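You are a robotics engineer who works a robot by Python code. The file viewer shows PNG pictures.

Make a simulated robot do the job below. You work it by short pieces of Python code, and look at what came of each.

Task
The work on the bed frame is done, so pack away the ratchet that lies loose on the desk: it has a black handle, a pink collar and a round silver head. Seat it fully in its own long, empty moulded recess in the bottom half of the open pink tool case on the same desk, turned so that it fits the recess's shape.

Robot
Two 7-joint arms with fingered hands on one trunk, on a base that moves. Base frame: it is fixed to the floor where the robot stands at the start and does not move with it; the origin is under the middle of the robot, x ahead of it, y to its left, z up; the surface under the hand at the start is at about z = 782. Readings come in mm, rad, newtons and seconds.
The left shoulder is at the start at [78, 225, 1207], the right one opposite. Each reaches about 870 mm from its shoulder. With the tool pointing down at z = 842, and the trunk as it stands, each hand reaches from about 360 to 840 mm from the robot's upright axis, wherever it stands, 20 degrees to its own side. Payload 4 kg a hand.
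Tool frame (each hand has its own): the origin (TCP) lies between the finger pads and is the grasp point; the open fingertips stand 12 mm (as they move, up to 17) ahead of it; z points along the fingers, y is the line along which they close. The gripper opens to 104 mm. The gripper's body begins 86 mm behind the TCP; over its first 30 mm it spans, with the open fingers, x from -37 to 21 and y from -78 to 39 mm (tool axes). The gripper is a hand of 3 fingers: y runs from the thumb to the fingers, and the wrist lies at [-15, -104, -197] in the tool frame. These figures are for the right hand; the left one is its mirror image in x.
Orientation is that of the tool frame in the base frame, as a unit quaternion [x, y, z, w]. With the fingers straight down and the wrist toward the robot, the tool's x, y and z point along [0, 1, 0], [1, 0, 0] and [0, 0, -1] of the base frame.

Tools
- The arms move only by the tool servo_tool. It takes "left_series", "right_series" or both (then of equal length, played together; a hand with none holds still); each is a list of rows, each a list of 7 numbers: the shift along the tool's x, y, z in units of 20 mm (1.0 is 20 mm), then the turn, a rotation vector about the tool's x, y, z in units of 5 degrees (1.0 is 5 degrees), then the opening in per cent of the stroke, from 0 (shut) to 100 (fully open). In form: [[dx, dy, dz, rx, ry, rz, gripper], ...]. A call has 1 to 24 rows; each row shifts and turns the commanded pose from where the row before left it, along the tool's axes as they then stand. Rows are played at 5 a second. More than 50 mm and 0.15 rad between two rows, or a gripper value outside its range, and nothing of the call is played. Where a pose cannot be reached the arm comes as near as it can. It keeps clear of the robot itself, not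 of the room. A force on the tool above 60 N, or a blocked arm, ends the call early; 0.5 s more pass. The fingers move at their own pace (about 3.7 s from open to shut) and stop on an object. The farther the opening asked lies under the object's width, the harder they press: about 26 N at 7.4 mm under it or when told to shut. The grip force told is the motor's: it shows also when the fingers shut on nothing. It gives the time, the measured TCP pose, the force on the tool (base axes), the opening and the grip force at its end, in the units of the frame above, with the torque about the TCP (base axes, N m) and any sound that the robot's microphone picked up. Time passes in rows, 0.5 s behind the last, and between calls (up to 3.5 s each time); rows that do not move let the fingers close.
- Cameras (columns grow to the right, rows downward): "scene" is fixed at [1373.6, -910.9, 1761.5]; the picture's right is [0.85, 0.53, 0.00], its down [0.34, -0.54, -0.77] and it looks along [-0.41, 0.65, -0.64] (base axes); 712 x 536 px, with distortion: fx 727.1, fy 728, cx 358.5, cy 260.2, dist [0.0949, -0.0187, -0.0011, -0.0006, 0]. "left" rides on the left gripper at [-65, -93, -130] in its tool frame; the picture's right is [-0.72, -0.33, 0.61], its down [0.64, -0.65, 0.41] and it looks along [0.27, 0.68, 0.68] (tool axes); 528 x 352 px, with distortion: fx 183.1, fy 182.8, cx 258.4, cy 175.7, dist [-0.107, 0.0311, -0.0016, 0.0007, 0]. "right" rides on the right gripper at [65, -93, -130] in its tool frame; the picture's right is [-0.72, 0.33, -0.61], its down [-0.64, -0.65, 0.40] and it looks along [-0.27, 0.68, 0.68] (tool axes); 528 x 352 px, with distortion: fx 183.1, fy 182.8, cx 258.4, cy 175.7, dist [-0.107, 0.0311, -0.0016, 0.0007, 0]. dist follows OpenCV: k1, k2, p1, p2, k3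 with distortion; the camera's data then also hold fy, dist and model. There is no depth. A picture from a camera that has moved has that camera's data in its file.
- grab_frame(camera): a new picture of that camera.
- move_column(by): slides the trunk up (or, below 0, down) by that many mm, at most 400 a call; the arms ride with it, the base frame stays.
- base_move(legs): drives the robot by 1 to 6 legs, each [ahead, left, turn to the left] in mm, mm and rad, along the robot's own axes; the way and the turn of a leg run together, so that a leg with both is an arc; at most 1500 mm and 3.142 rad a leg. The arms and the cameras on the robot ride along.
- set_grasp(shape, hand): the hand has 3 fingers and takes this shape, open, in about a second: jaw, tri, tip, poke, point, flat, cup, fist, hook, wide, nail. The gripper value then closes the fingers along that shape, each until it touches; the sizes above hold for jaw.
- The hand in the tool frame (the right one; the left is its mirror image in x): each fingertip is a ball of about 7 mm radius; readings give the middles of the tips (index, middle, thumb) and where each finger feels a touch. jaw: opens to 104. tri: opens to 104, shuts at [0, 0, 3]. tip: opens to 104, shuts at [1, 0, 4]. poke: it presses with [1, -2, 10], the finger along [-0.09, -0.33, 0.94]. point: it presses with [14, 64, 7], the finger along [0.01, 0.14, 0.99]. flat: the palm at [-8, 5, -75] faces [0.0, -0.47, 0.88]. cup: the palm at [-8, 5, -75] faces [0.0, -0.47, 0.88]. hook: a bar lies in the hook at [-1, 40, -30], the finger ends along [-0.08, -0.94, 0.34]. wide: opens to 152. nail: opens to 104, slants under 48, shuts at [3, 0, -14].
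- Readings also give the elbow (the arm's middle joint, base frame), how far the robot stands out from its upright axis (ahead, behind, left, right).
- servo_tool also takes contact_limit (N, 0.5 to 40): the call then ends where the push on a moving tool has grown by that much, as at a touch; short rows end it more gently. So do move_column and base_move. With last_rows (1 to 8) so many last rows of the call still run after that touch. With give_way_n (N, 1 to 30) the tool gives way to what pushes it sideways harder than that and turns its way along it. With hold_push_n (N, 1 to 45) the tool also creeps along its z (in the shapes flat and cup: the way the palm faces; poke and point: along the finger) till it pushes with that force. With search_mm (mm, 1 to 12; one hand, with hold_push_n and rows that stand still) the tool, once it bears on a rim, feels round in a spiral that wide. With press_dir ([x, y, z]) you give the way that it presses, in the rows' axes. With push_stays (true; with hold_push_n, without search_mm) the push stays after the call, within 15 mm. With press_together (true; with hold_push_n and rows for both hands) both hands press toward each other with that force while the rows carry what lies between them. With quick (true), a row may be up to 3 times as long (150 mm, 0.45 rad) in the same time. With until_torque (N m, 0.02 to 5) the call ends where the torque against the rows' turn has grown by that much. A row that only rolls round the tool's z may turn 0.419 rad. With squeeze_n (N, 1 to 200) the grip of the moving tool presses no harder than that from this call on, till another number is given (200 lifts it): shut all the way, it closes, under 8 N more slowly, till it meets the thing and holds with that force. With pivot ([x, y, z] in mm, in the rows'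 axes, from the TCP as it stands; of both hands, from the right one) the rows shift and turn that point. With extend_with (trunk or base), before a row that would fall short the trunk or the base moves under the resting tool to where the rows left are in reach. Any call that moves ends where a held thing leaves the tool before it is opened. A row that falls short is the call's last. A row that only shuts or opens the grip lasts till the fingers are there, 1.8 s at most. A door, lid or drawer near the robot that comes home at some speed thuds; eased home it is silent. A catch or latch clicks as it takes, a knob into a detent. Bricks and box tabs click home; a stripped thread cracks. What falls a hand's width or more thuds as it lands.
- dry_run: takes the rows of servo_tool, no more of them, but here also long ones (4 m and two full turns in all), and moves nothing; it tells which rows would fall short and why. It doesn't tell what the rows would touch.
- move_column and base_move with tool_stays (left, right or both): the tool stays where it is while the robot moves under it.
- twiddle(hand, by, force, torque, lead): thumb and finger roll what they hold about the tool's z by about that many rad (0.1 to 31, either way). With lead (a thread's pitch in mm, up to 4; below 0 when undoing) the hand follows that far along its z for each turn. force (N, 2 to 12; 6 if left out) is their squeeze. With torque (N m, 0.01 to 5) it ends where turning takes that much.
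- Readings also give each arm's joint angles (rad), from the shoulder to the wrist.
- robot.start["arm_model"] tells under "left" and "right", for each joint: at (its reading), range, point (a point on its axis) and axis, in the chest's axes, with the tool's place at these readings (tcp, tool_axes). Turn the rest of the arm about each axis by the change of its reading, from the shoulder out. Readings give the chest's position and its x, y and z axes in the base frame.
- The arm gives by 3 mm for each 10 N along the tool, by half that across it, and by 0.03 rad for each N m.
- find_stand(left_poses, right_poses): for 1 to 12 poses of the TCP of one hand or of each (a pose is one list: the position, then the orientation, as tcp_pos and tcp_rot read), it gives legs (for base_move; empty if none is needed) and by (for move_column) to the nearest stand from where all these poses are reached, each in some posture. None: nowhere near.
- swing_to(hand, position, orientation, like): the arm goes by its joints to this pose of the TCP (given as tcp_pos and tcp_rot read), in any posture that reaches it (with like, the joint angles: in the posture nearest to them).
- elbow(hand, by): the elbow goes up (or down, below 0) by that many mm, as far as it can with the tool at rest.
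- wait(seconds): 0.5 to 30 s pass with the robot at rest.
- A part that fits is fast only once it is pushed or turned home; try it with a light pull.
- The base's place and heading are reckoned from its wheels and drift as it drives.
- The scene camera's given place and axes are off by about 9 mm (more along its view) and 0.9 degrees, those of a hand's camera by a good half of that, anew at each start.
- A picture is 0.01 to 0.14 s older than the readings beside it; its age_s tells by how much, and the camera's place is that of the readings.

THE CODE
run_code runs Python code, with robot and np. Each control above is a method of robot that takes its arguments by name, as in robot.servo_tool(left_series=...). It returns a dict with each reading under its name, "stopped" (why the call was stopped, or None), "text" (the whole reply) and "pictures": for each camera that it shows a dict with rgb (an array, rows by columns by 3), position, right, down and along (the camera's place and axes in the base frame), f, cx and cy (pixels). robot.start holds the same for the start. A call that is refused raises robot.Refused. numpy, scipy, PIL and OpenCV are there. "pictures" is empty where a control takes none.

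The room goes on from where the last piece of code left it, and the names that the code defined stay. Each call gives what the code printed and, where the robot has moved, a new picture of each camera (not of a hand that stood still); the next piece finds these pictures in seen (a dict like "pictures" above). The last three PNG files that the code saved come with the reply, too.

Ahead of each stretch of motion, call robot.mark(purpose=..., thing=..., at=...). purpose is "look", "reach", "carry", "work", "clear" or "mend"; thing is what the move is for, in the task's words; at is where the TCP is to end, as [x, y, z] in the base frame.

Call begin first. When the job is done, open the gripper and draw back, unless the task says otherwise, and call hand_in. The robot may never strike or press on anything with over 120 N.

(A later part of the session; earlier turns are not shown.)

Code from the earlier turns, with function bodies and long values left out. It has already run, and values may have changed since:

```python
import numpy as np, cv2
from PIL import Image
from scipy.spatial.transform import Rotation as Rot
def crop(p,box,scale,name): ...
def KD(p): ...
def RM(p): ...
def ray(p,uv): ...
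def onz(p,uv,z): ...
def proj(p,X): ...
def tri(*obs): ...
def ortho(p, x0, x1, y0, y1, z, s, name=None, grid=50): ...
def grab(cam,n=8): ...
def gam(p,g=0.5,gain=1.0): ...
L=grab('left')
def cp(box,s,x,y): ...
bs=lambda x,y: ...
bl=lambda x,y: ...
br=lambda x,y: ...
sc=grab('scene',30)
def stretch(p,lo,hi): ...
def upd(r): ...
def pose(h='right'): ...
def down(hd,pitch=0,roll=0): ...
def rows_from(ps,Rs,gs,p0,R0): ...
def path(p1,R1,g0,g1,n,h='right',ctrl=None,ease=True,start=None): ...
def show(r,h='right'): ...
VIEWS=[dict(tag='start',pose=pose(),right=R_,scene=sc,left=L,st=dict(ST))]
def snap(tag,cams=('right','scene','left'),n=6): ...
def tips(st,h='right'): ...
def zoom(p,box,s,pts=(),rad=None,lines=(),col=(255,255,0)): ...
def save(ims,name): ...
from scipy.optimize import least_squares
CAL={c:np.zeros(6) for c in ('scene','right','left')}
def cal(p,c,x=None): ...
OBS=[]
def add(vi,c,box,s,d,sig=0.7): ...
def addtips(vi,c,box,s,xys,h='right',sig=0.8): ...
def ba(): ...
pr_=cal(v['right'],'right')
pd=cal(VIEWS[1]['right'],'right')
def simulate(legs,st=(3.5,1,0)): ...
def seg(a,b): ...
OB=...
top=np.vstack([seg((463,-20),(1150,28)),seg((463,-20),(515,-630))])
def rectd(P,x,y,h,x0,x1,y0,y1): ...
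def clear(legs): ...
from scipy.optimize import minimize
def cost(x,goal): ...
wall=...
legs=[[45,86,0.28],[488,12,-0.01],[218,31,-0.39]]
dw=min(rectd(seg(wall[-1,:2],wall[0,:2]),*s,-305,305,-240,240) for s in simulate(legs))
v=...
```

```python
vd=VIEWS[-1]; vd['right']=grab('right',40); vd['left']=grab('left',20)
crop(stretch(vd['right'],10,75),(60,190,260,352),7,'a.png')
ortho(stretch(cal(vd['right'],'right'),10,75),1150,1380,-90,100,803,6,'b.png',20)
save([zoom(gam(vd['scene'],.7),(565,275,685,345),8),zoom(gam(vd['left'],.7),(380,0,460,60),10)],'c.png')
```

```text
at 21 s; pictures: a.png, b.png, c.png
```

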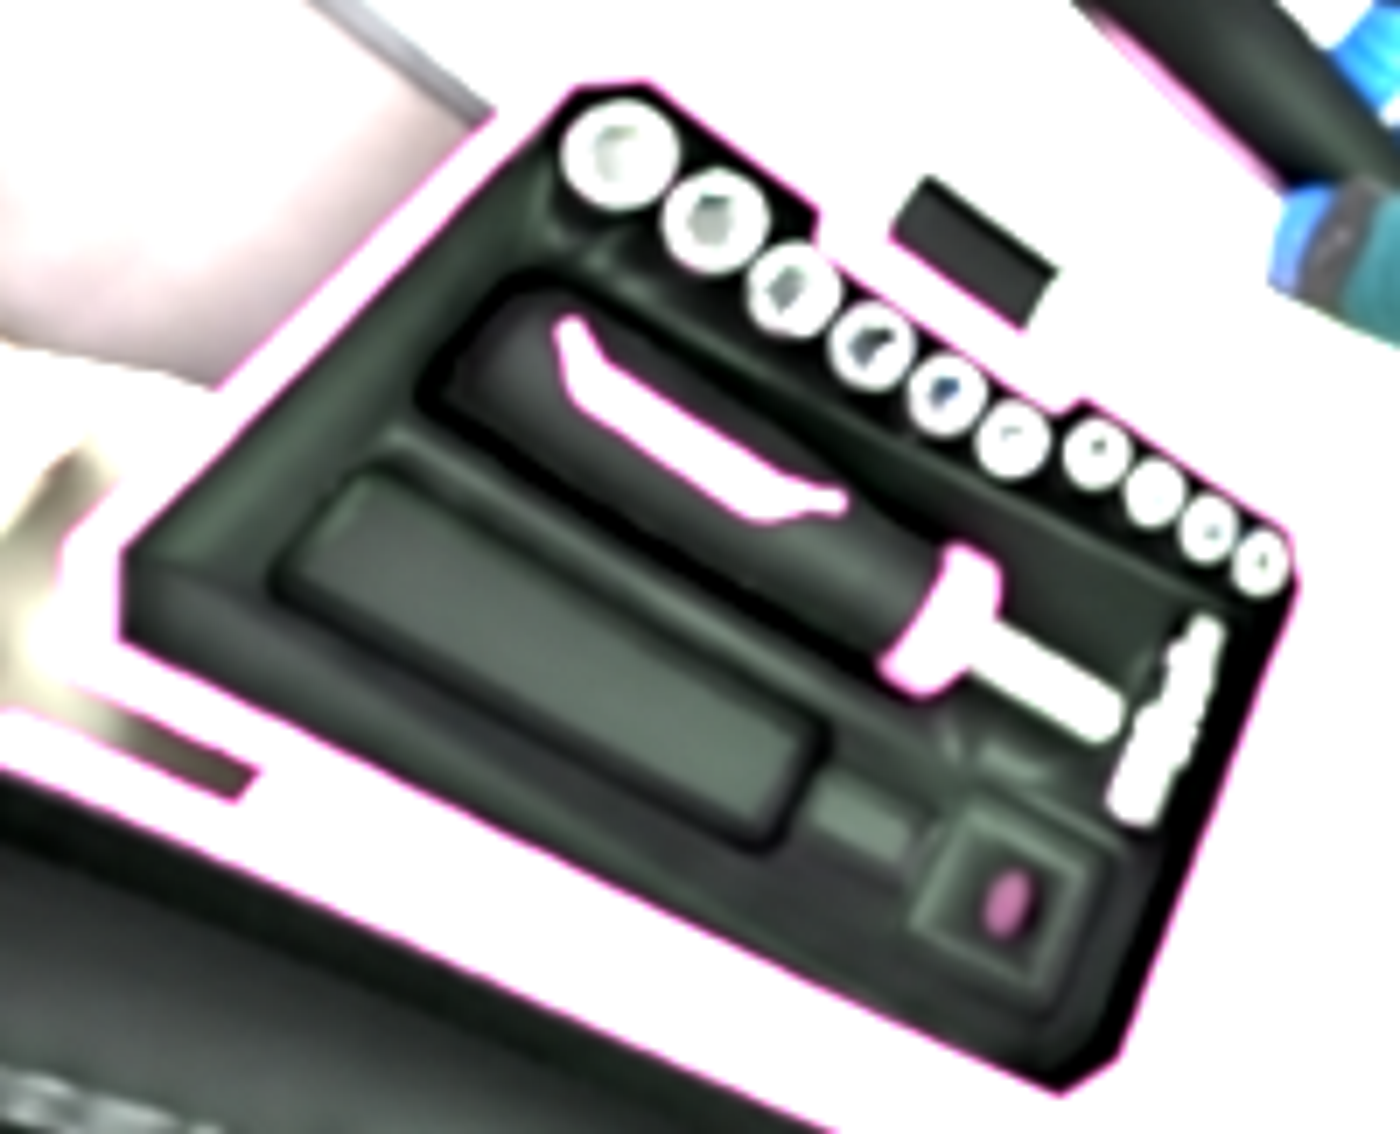

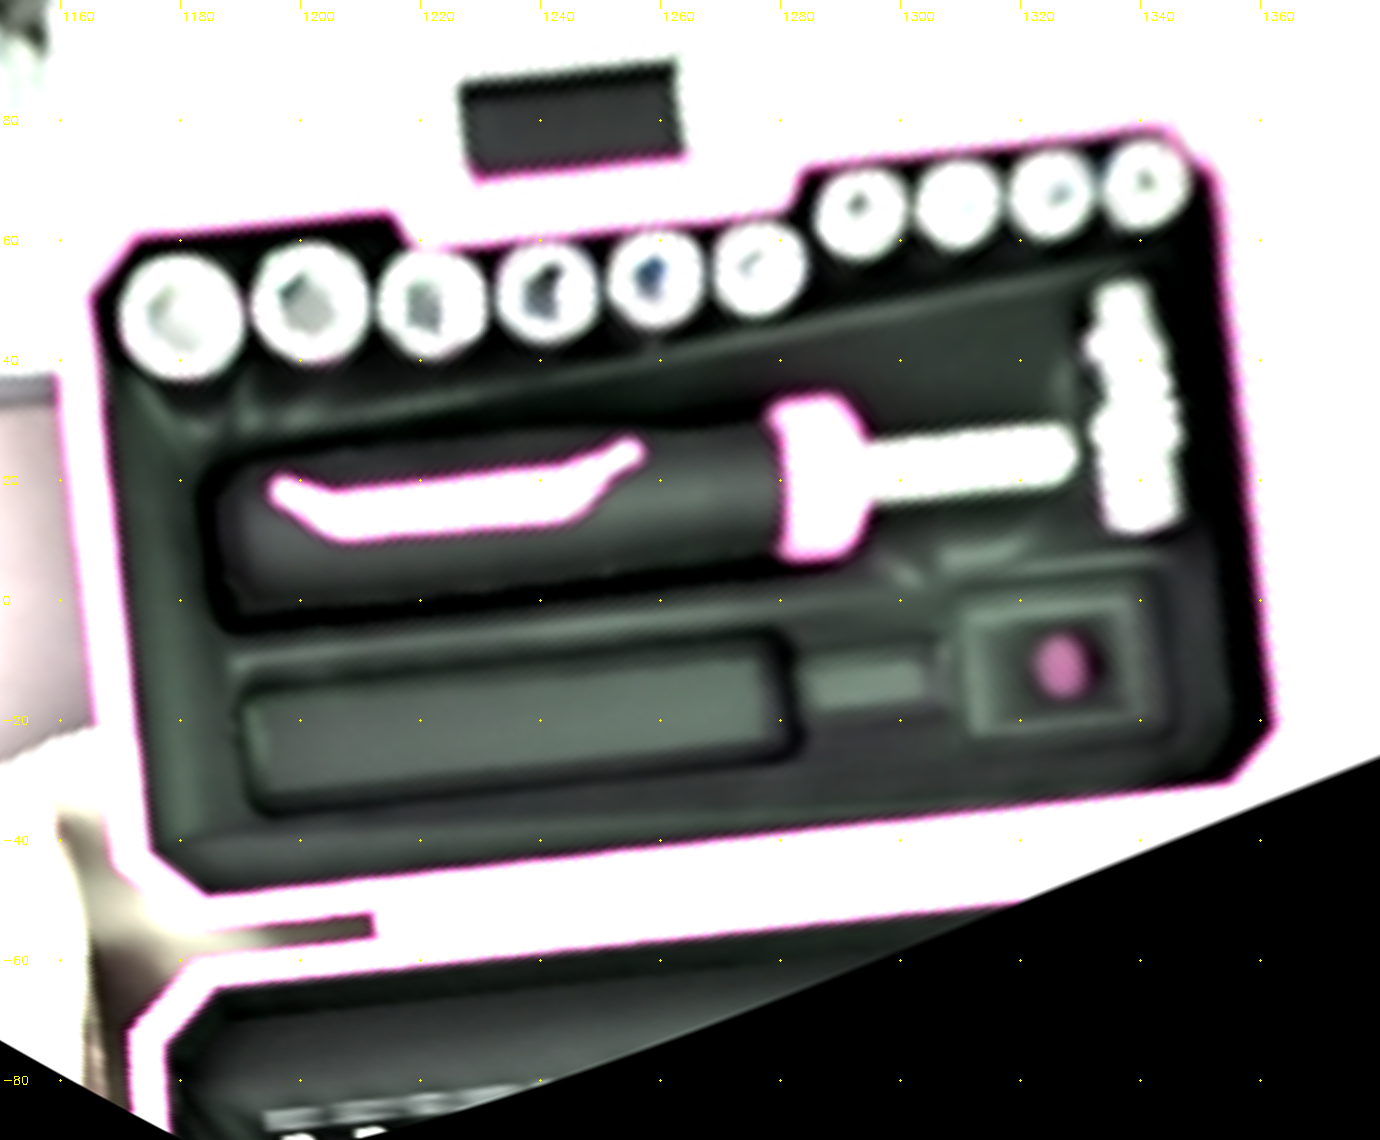

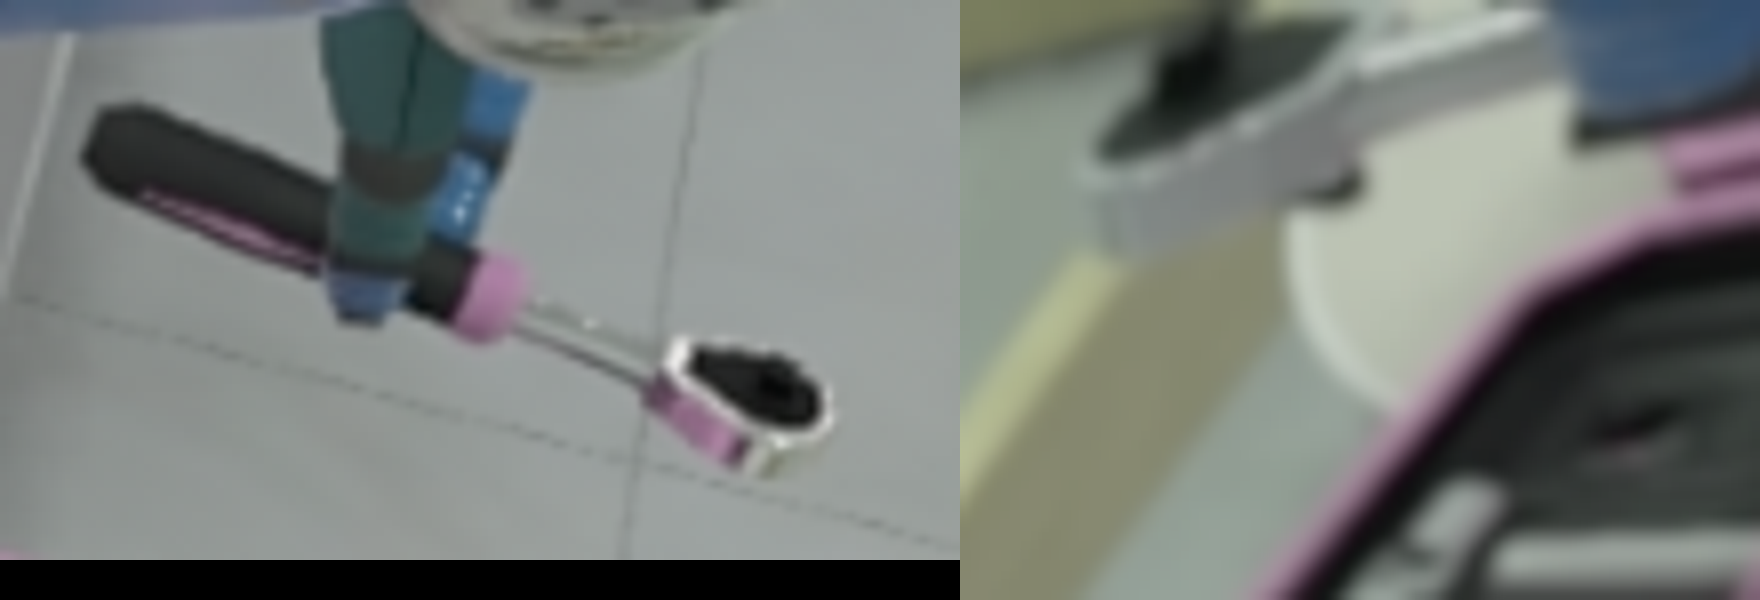

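```python
crop(gam(vd['right'],.6),(60,190,260,352),7,'a.png')
crop(gam(vd['left'],.55),(385,0,528,105),10,'b.png')
crop(gam(sc,.6),(515,330,660,430),10,'c.png')
```

```text
at 21 s; pictures: a.png, b.png, c.png
```

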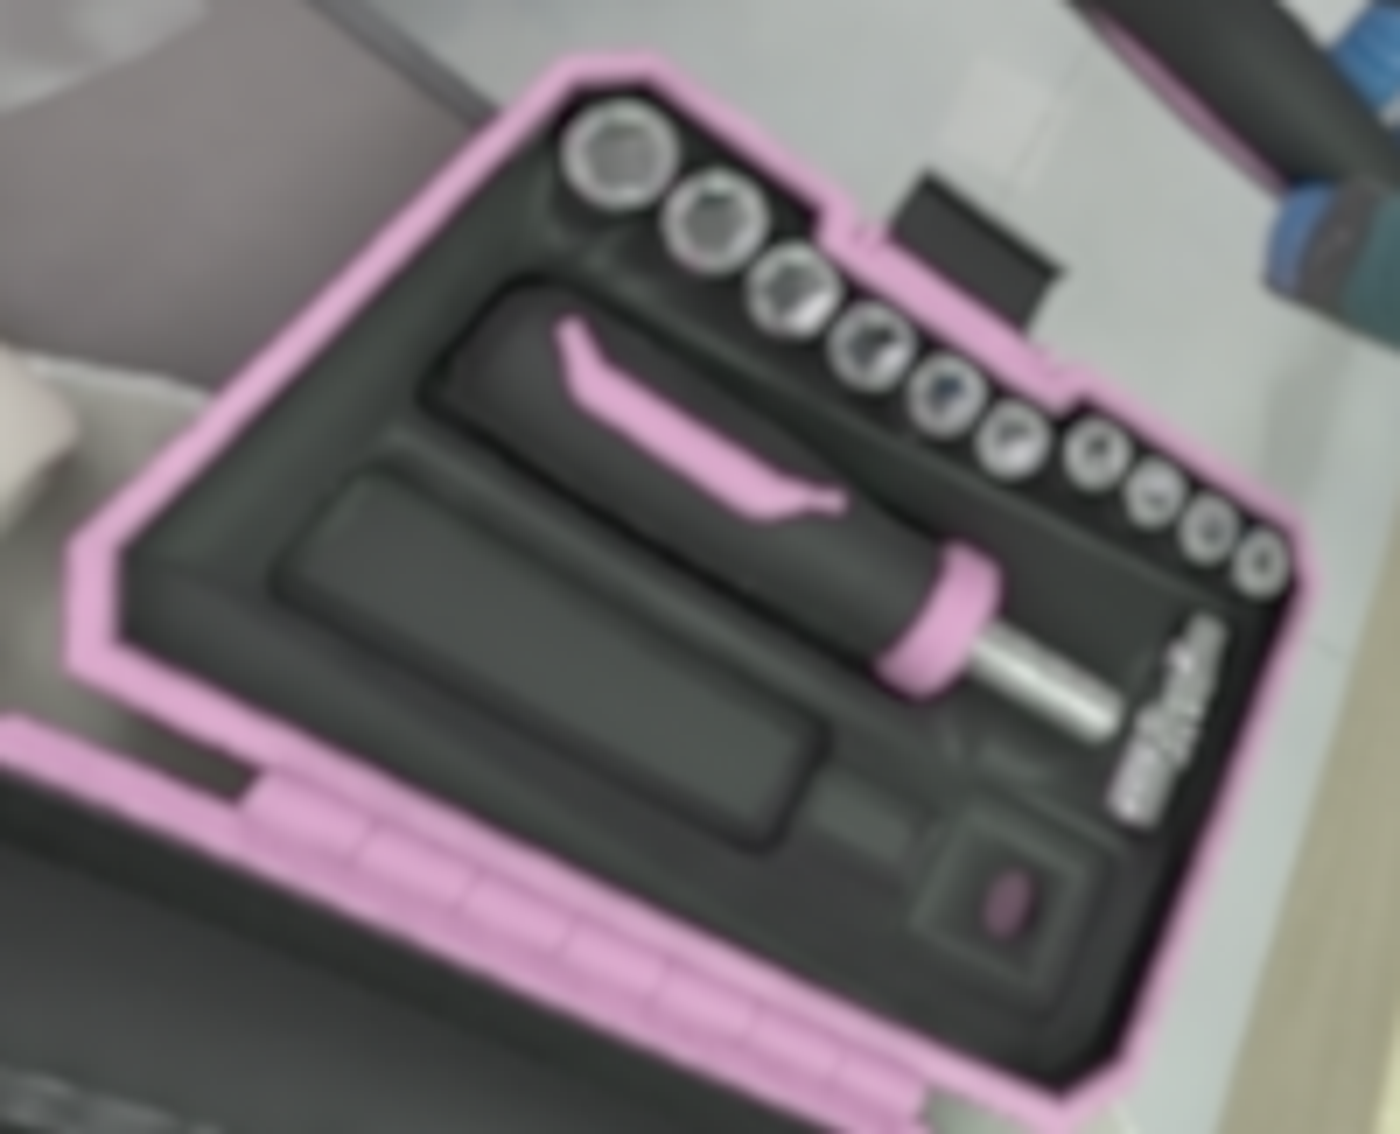

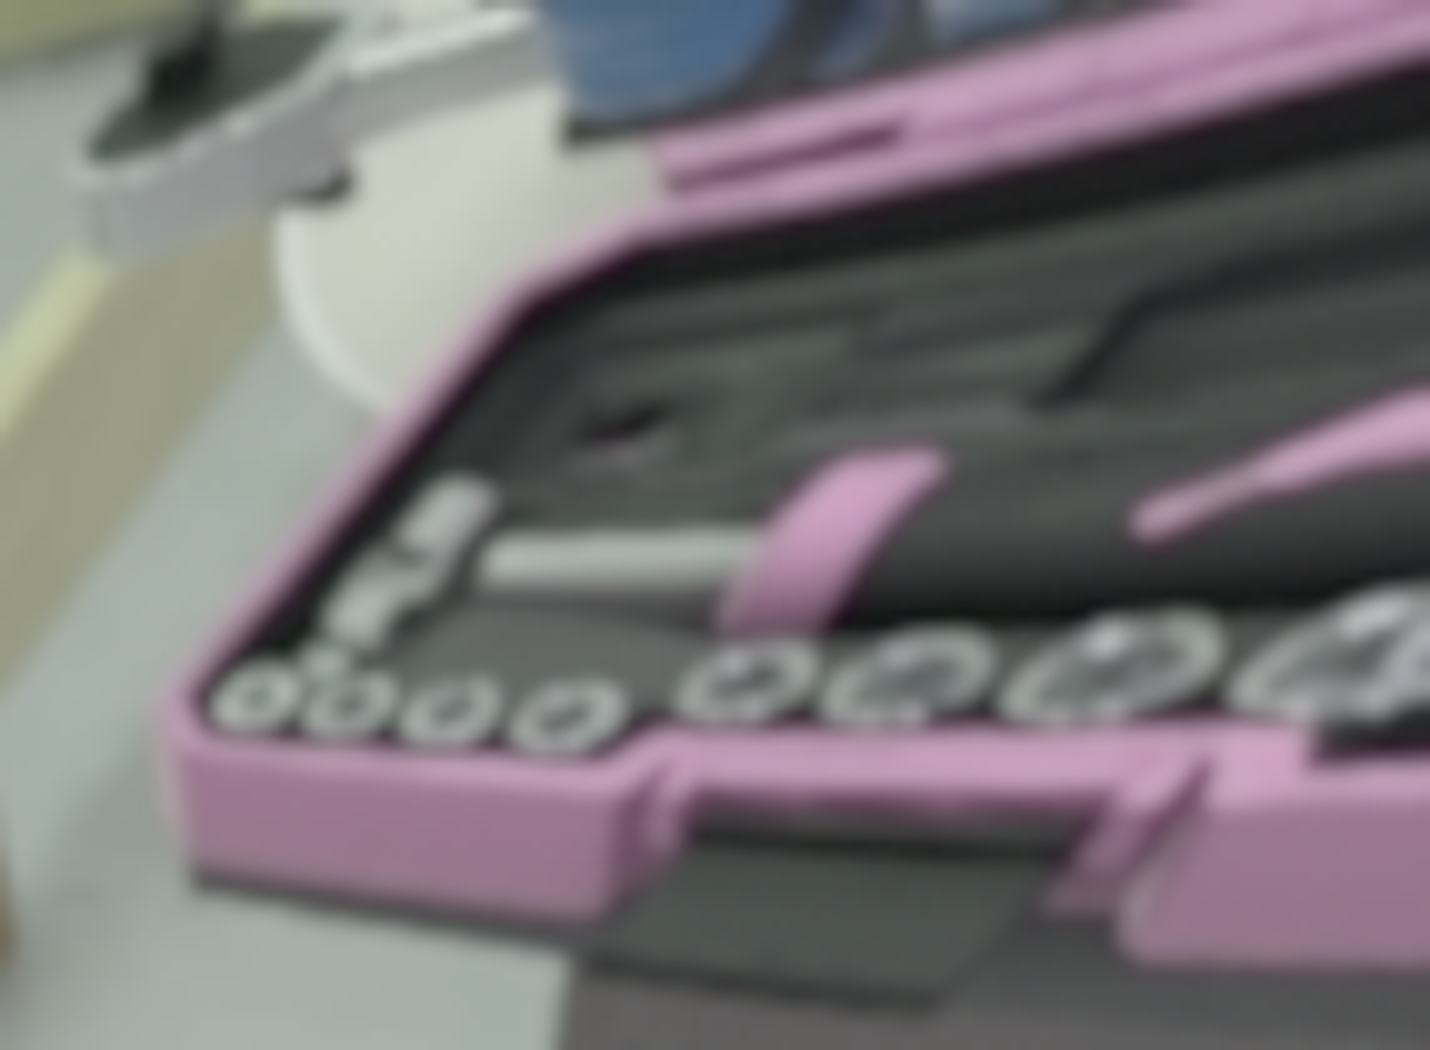

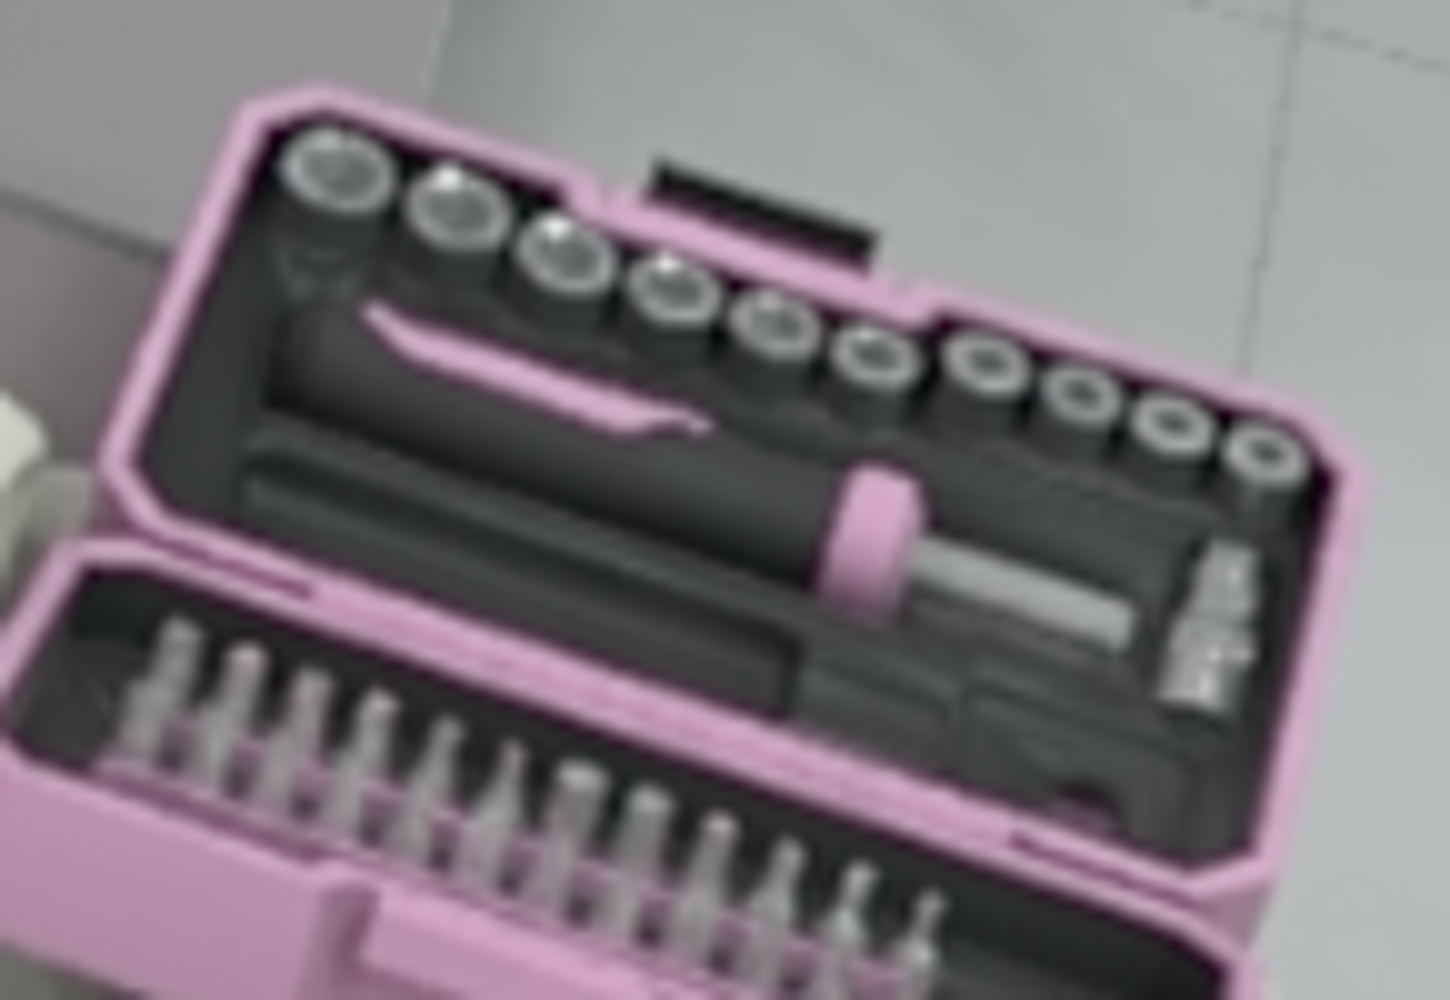

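```python
iD=len(VIEWS)-1
OBS=[o for o in OBS if not (isinstance(o[0],str) and o[0] in('rend',))]
sR=[(620,155),(714,221),(793,289),(871,346),(945,395),(1012,440),(1095,455),(1154,492),(1208,528),(1260,562)]
sS=[(337,171),(457,211),(566,256),(674,290),(776,324),(875,356),(986,363),(1080,394),(1173,424),(1265,453)]
sL=[None,None,None,(1112,672),(908,678),(745,682),(570,717),(451,712),(350,706),(258,698)]
add(iD,'right',(60,190),7,{f's{i}':x for i,x in enumerate(sR)},.35)
add(0,'scene',(515,330),10,{f's{i}':x for i,x in enumerate(sS)},.35)
add(iD,'left',(385,0),10,{f's{i}':x for i,x in enumerate(sL) if x},.6)
add(iD,'right',(60,190),7,dict(c1=(575,88),c2=(648,80),c3=(1290,532),c4=(1302,590),c5=(1118,1057),c6=(1060,1098),c7=(117,637),c8=(120,548),la=(928,170),lb=(1062,270),h1=(252,785),sd=(1108,722)),.5)
add(0,'scene',(515,330),10,dict(c1=(267,130),c2=(328,110),c3=(1298,425),c4=(1340,478),c5=(1260,853),c6=(1190,870),c7=(162,510),c8=(132,462),la=(660,157),lb=(880,235),h1=(312,595),h2=(1010,838),sd=(1132,628)),.5)
add(iD,'left',(385,0),10,dict(c4=(192,700),c5=(530,303),c6=(640,248),lb=(575,968),la=(938,1008),h2=(903,130),sd=(482,565)),.8)
DRIFT=np.zeros(3)
def cal2(vi,c,x=None,dr=None):
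    # everything in the frame that the arm reads after the drive
    q=cal(VIEWS[vi][c],c,x); dr=DRIFT if dr is None else dr
    if c=='scene' or 0<=vi<iD:
        Rz=Rot.from_euler('z',dr[2]); o=np.array([717,290,0.])
        q['position']=Rz.apply(q['position']-o)+o+[dr[0],dr[1],0]
        for k in('right','down','along'): q[k]=Rz.apply(q[k])
    return q
lt=tips(vd['st'],'left')
OBS.append((lt[2],iD,'right',np.array(cp((0,0),2.5,764,156)),1.0)); OBS.append((lt[0],iD,'right',np.array(cp((0,0),2.5,847,275)),1.0))
ZFIX=dict(red1=3,red2=3,wardR=0,wood=782)
def ba():
    global DRIFT
    names=sorted({o[0] for o in OBS if isinstance(o[0],str)})
    X0=[tri(*[(cal2(o[1],o[2]),o[3]) for o in OBS if isinstance(o[0],str) and o[0]==n])[0] for n in names]
    cs=['scene','right','left']; pr=np.array([7,7,10,.011,.011,.011]+[3.5,3.5,4.5,.006,.006,.006]*2+[10,10,.015])
    def f(x):
        res=[x[:21]]; y=x[:21]*pr; C=y[:18].reshape(3,6); cams={}; P=x[21:].reshape(-1,3)
        for k,vi,c,uv,sg in OBS:
            if (vi,c) not in cams: cams[vi,c]=cal2(vi,c,C[cs.index(c)],y[18:])
            X=P[names.index(k)] if isinstance(k,str) else k
            res.append((proj(cams[vi,c],X)[0]-uv)/sg)
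        res.append([(P[names.index(k),2]-z)/2 for k,z in ZFIX.items()])
        zz=P[[names.index(f'c{i}') for i in range(1,9)],2]; res.append((zz-zz.mean())/.4)
        return np.concatenate(res)
    s=least_squares(f,np.r_[np.zeros(21),np.ravel(X0)],loss='soft_l1',f_scale=2,max_nfev=30)
    y=s.x[:21]*pr; DRIFT=y[18:]; print('drift',DRIFT.round(4))
    for c,x in zip(cs,y[:18].reshape(3,6)): CAL[c]=x; print(c,x[:3].round(1),np.degrees(x[3:]).round(2))
    e=s.fun[21:21+2*len(OBS)].reshape(-1,2); print('rms',np.sqrt((e**2).mean()),[(o[0] if isinstance(o[0],str) else 'tip',o[1],o[2],ee.round(1)) for o,ee in zip(OBS,e) if abs(ee).max()>2])
    return dict(zip(names,s.x[21:].reshape(-1,3).round(1)))
PT=ba()
for k,x in PT.items(): print(k,x,end='; ')
```

```text
drift [ 5.3905 -0.5431 -0.008 ]
scene [10.6 -4.7 -8.5] [ 0.04 -0.53 -0.73]
right [  0.2  -0.5 -10.8] [ 0.9   0.08 -0.34]
left [ 4.5  2.  -4.9] [-0.34 -0.21 -0.3 ]
rms 1.3023651246756343 [('pink', 0, 'right', array([-0.7,  2.1])), ('red1', 0, 'right', array([  1.3, -14.2])), ('red2', 0, 'right', array([ 0.4, -2. ])), ('red1', 1, 'right', array([ 8.3, -5.2])), ('red2', 1, 'right', array([ 3.7, -0.9])), ('tip', 1, 'right', array([ 2. , -0.8])), ('c5', 0, 'scene', array([-2.7,  0.1])), ('tip', 7, 'right', array([-0.3,  2.2]))]
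blue1 [ 627.3 -300.5  781.5]; blue2 [ 579.4 -219.7  782.3]; c1 [1164.7   45.3  812.7]; c2 [1172.1   55.6  812.7]; c3 [1337.2   74.   812.8]; c4 [1346.3   65.5  812.8]; c5 [1356.   -22.6  812.7]; c6 [1348.3  -32.1  812.8]; c7 [1183.4  -50.3  812.8]; c8 [1174.5  -43.1  812.8]; col [1283.4   16.   814.1]; cream [781.6 -67.9 785.2]; ff [1343.9   73.4  816.7]; fn [1164.    51.7  816. ]; green [ 763.7 -114.4  785.1]; h1 [1210.9  -54.7  813.4]; h2 [1323.9  -43.   815.6]; hf [1357.   -41.6  820.9]; la [1223.7   86.   802.6]; latch [1243.3   81.   806.1]; lb [1262.5   90.7  801. ]; lf [1369.2 -143.8  872.3]; ln [1191.6 -165.2  872.9]; pink [ 601.4 -169.9  783.6]; rcol [587.9 -72.6 795.7]; red1 [1825.7 1177.4  -19.5]; red2 [1.7647e+03 8.1840e+02 8.0000e-01]; rhead [ 629.3 -107.4  801.1]; s0 [1179.1   42.1  812.5]; s1 [1200.    44.7  812.2]; s2 [1219.6   45.1  811.9]; s3 [1238.1   46.   813.7]; s4 [1255.6   48.   813.8]; s5 [1272.1   50.   813.6]; s6 [1288.6   58.6  813.5]; s7 [1304.2   60.7  813.4]; s8 [1319.3   62.4  813.3]; s9 [1334.1   64.   813.6]; sd [1326.2   22.8  803.3]; wardR [ 1.0509e+03  8.1010e+02 -1.0000e-01]; wood [470.9 -90.6 781.8];
at 21 s; pictures: none, as the robot has not moved
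```

```python
OBS=[o for o in OBS if not (isinstance(o[0],str) and o[0] in('red1','red2'))]; ZFIX=dict(wardR=0,wood=782)
PT=ba()
cc=np.array([PT[f'c{i}'] for i in range(1,9)]); print(cc)
ang=np.mean([np.arctan2(*(cc[a]-cc[b])[[1,0]]) for a,b in[(2,1),(5,6),(3,0),(4,7)]]); C0=cc.mean(0); print(np.degrees(ang),C0)
RC=Rot.from_euler('z',ang); C0z=np.array([C0[0],C0[1],0])
def incase(p):
    q=dict(p); q['position']=RC.inv().apply(p['position']-C0z)
    for k in('right','down','along'): q[k]=RC.inv().apply(p[k])
    return q
VIEWS[0]['scene']=sc
cS,cR,cL=incase(cal2(0,'scene')),incase(cal2(iD,'right')),incase(cal2(iD,'left'))
print([c['position'].round() for c in(cS,cR,cL)]); print(RC.inv().apply(cc-C0z).round(1))
for z,nm in((798,'a.png'),(790,'b.png')):
    ims=[ortho(stretch(c,lo,hi),-95,95,-55,5,z,7,None,10) for c,lo,hi in((cS,8,50),(cR,15,65),(cL,8,55))]
    Image.fromarray(np.vstack(ims)).save(nm)
```

```text
drift [ 2.7904e+00 -1.2590e-01 -9.0000e-04]
scene [ 3.4 -3.4 -9.2] [ 0.05 -0.25 -0.42]
right [ 0.7 -2.9 -9.9] [ 0.41 -0.2  -0.49]
left [ 2.4  1.3 -3.8] [-0.55  0.16 -0.2 ]
rms 0.6096873575610658 [('tip', 0, 'right', array([-0.7,  2.1])), ('c5', 0, 'scene', array([-2.2,  0.3]))]
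[[1164.3   45.2  812. ]
 [1171.7   55.5  812.1]
 [1337.    73.7  812.1]
 [1346.2   65.3  812.2]
 [1356.2  -23.   812. ]
 [1348.4  -32.5  812.2]
 [1182.8  -50.7  812.1]
 [1173.9  -43.4  812.1]]
6.311399842838764 [1260.0625   11.2625  812.1   ]
[array([  18., -933., 1770.]), array([ -66.,  -39., 1072.]), array([-101.,  332., 1115.])]
[[-91.5  44.3 812. ]
 [-83.   53.7 812.1]
 [ 83.3  53.6 812.1]
 [ 91.6  44.2 812.2]
 [ 91.8 -44.6 812. ]
 [ 83.  -53.2 812.2]
 [-83.6 -53.1 812.1]
 [-91.6 -44.9 812.1]]
at 21 s; pictures: a.png, b.png
```

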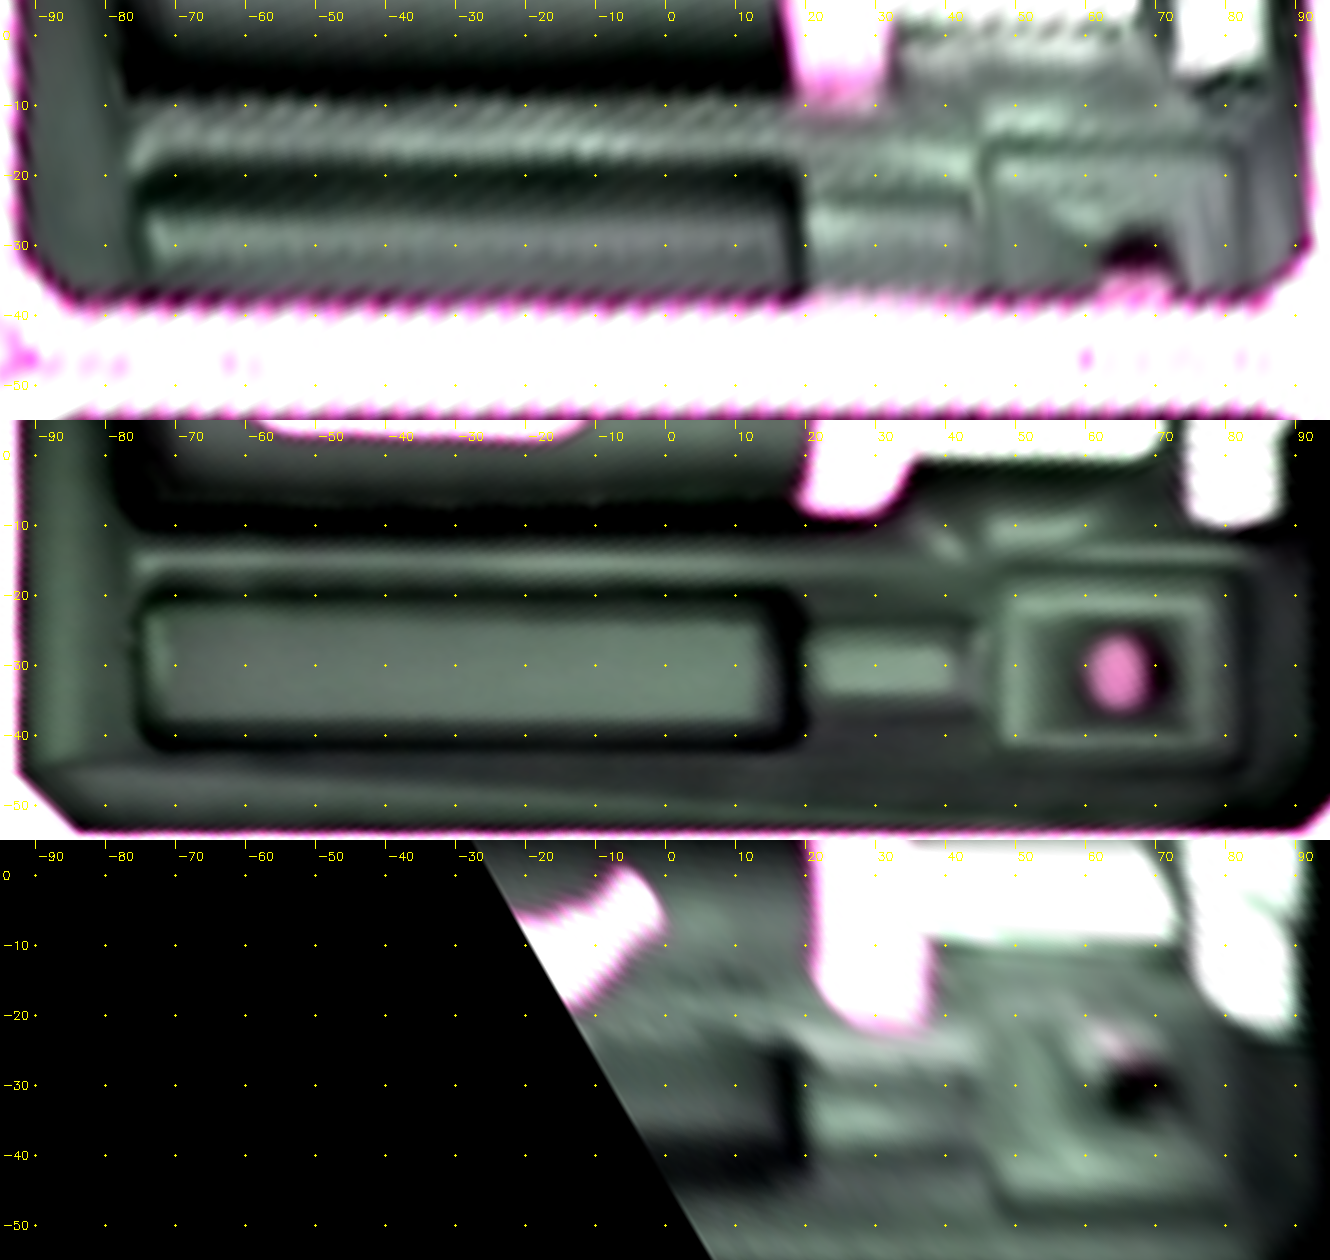

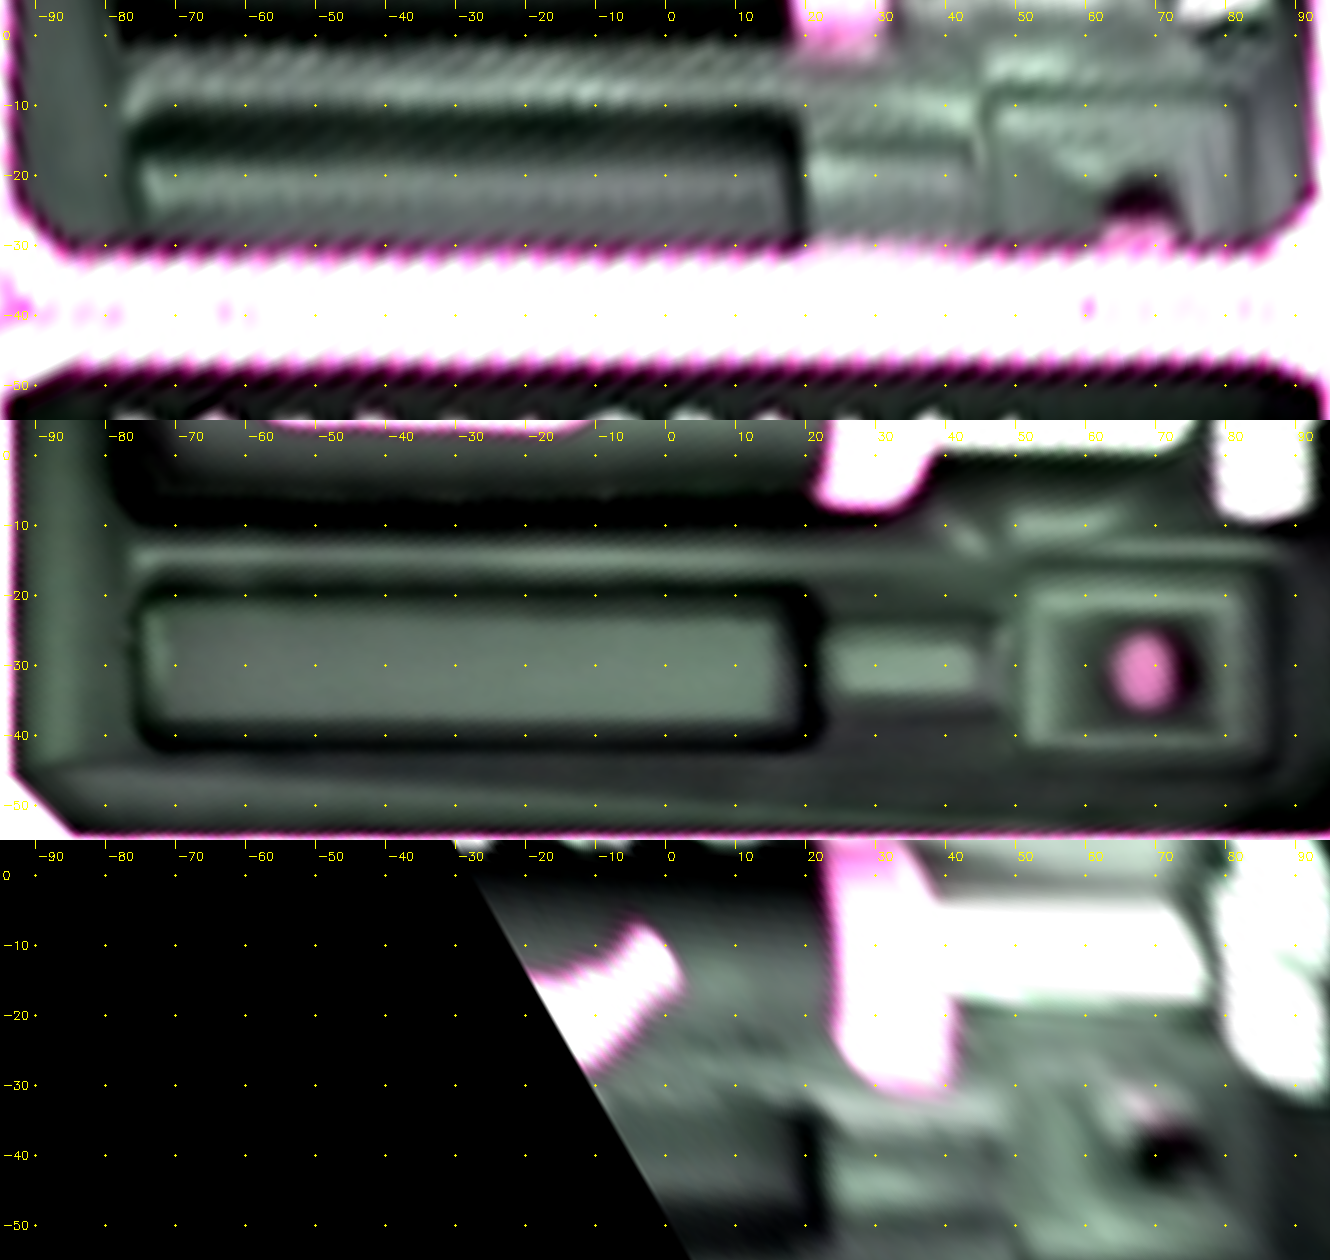

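```python
def intool(p,ps):
    q=dict(p); q['position']=ps[1].inv().apply(p['position']-ps[0])
    for k in('right','down','along'): q[k]=ps[1].inv().apply(p[k])
    return q
vd['scene']=grab('scene',20)
def sharp(p,s=0.9,a=1.0):
    q=dict(p); x=p.get('avg',p['rgb'].astype(float)); y=x+a*(x-cv2.GaussianBlur(x,(0,0),s)); q['avg']=np.clip(y,0,255); q['rgb']=q['avg'].astype('u1'); return q
save([zoom(gam(sharp(vd['scene']),.5),(638,308,678,343),16),zoom(gam(sharp(vd['left']),.5),(387,0,427,35),16)],'a.png')
save([zoom(gam(sharp(vd['right']),.5),(275,238,315,273),16),zoom(gam(sharp(VIEWS[4]['right']),.6),(282,236,322,271),16)],'b.png')
for c in('scene','left','right'): print(c,intool(cal2(iD,c),vd['pose'])['position'].round(1))
import matplotlib
matplotlib.use('Agg'); import matplotlib.pyplot as plt
from scipy.ndimage import map_coordinates
def prof(c,xs,ys,z,ax,ch=1):
    X,Y=np.meshgrid(xs,ys); uv=proj(c,np.stack([X.ravel(),Y.ravel(),np.full(X.size,z)],1))
    return map_coordinates(c['avg'][...,ch],[uv[:,1],uv[:,0]],order=3).reshape(X.shape).mean(ax)
fig,A=plt.subplots(4,1,figsize=(14,13)); ys=np.arange(-52,-8,.25)
for a,c in zip(A,(cS,cR,cL)):
    for nm,xs in dict(handle=(-10,10),neck=(25,40),head=(50,58),hole=(66,70)).items(): a.plot(ys,prof(c,np.arange(*xs,.5),ys,799,1),label=nm)
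    a.set_ylim(10,60);a.grid();a.legend();a.set_xticks(range(-52,-8,2))
xs=np.arange(-90,90,.25)
for c in (cS,cR): A[3].plot(xs,prof(c,xs,np.arange(-32,-28,.5),799,0))
A[3].set_ylim(10,60);A[3].grid();A[3].set_xticks(range(-90,91,5));plt.tight_layout();plt.savefig('c.png')
```

```text
scene [ -18.3 -988.  -839. ]
left [ 107.4  275.  -181.1]
right [  69.7  -96.3 -138.9]
Traceback (most recent call last):
  File "code23", line 12, in <module>
    import matplotlib
ModuleNotFoundError: No module named 'matplotlib'
at 21 s; pictures: a.png, b.png
```

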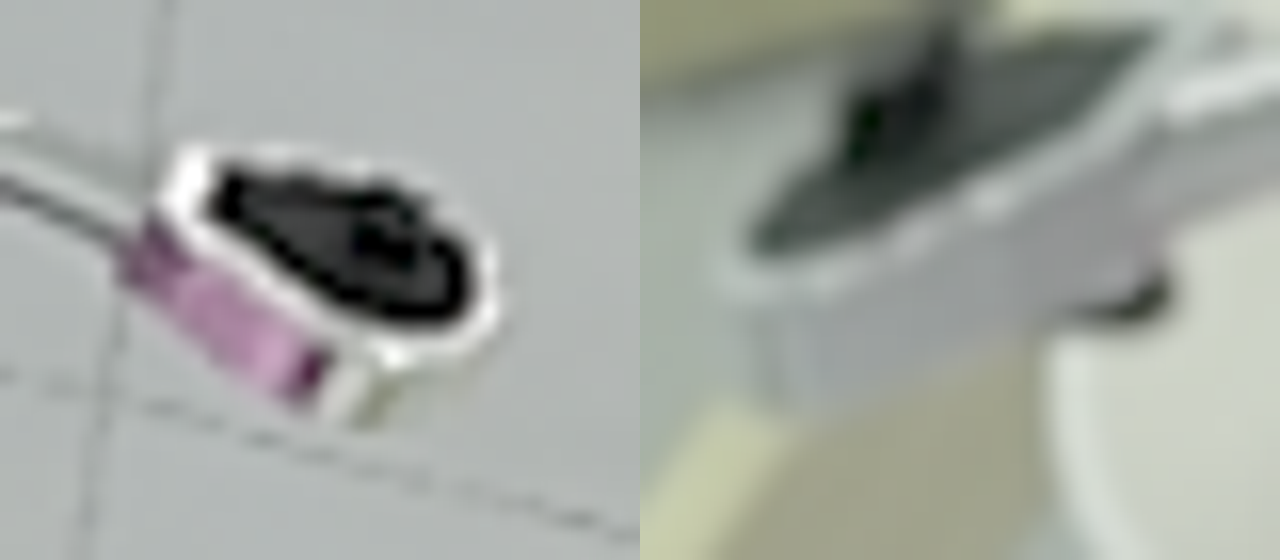

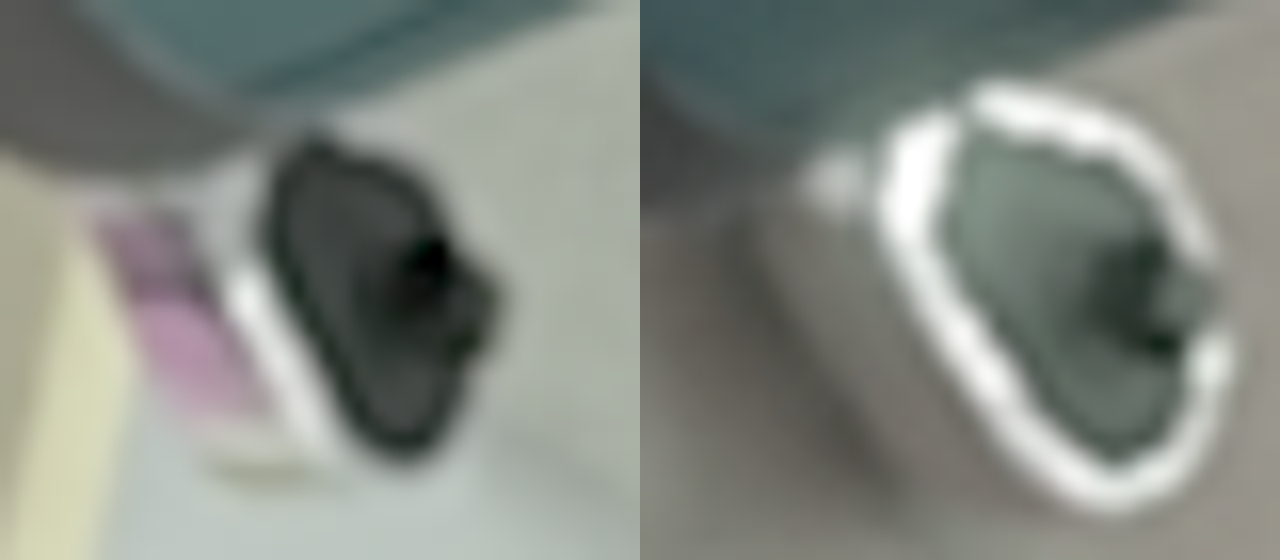

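```python
def circ(u,ry,rz=None):
    t=np.linspace(0,2*np.pi,33); return np.stack([np.full(33,u),ry*np.cos(t),(rz or ry)*np.sin(t)],1)
def model():
    t=np.radians(np.linspace(-110,110,25)); o=np.vstack([[[-21.5,-6.5]],np.stack([13*np.cos(t),13*np.sin(t)],1),[[-21.5,6.5],[-21.5,-6.5]]])
    Ls=[np.c_[o,np.full(len(o),w)] for w in(6,-6)]
    sq=np.array([[1,1],[1,-1],[-1,-1],[-1,1],[1,1]])*3.2
    Ls+=[np.c_[sq,np.full(5,w)] for w in(6,13.5)]
    Ls+=[np.array([[-50,a*4.5,b*3.5],[-21.5,a*4.5,b*3.5]]) for a in(1,-1) for b in(1,-1)]
    Ls+=[circ(-51,10.5),circ(-60,10.5),circ(-110,10.3),circ(-138,9.5),circ(-143,6)]
    return Ls
def place(o,Rm): return [Rm.apply(l)+o for l in model()]
tS,tL,tR=[intool(cal2(iD,c),vd['pose']) for c in('scene','left','right')]
print('stud top',tri((tS,cp((638,308),16,395,200)),(tR,cp((275,238),16,465,305)),(tL,cp((387,0),16,915-640,40))))
print('stud base',tri((tS,cp((638,308),16,378,262)),(tR,cp((275,238),16,395,305)),(tL,cp((387,0),16,895-640,140))))
print('end',tri((tS,cp((565,275),8,97,135)),(tR,cp((0,0),2.5,529,437))))
# on the desk
print('desk stud base',tri((cal2(4,'right'),cp((282,236),16,1112-640,297)),(cal2(1,'left'),cp((340,30),6,355,378)),(cal2(0,'right'),cp((60,90),11,1070,272))))
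def rpose(pitch,yaw=0,roll=0): # ratchet in the right tool frame
    return Rot.from_matrix(np.diag([-1.,1,-1]))*Rot.from_euler('ZYX',[yaw,pitch,roll],degrees=True)
Rm=rpose(6.5); o=np.array([0,0.8,2.5])+Rm.apply([82,0,0]); print(o)
def ov(o,Rm):
    ln=place(o,Rm)
    save([zoom(gam(tS,.6),(570,280,680,345),12,lines=ln)],'a.png')
    save([zoom(gam(tR,.6),(195,160,320,280),7,lines=ln),zoom(gam(tL,.6),(385,0,450,40),12,lines=ln[:8])],'b.png')
ov(o,Rm)
```

```text
stud top (array([-76.3,  -1.9,  -1.1]), [0.9, 0.8, 0.2])
stud base (array([-77.2,  -1.4,   6.4]), [0.3, 0.6, 0.5])
end (array([59.4, -3.4, -9.9]), [1.3, 1.3])
desk stud base (array([ 627.8, -108.2,  800.6]), [1.3, 0.8, 0.8])
[-81.47289217   0.8         11.78266353]
at 21 s; pictures: a.png, b.png
```

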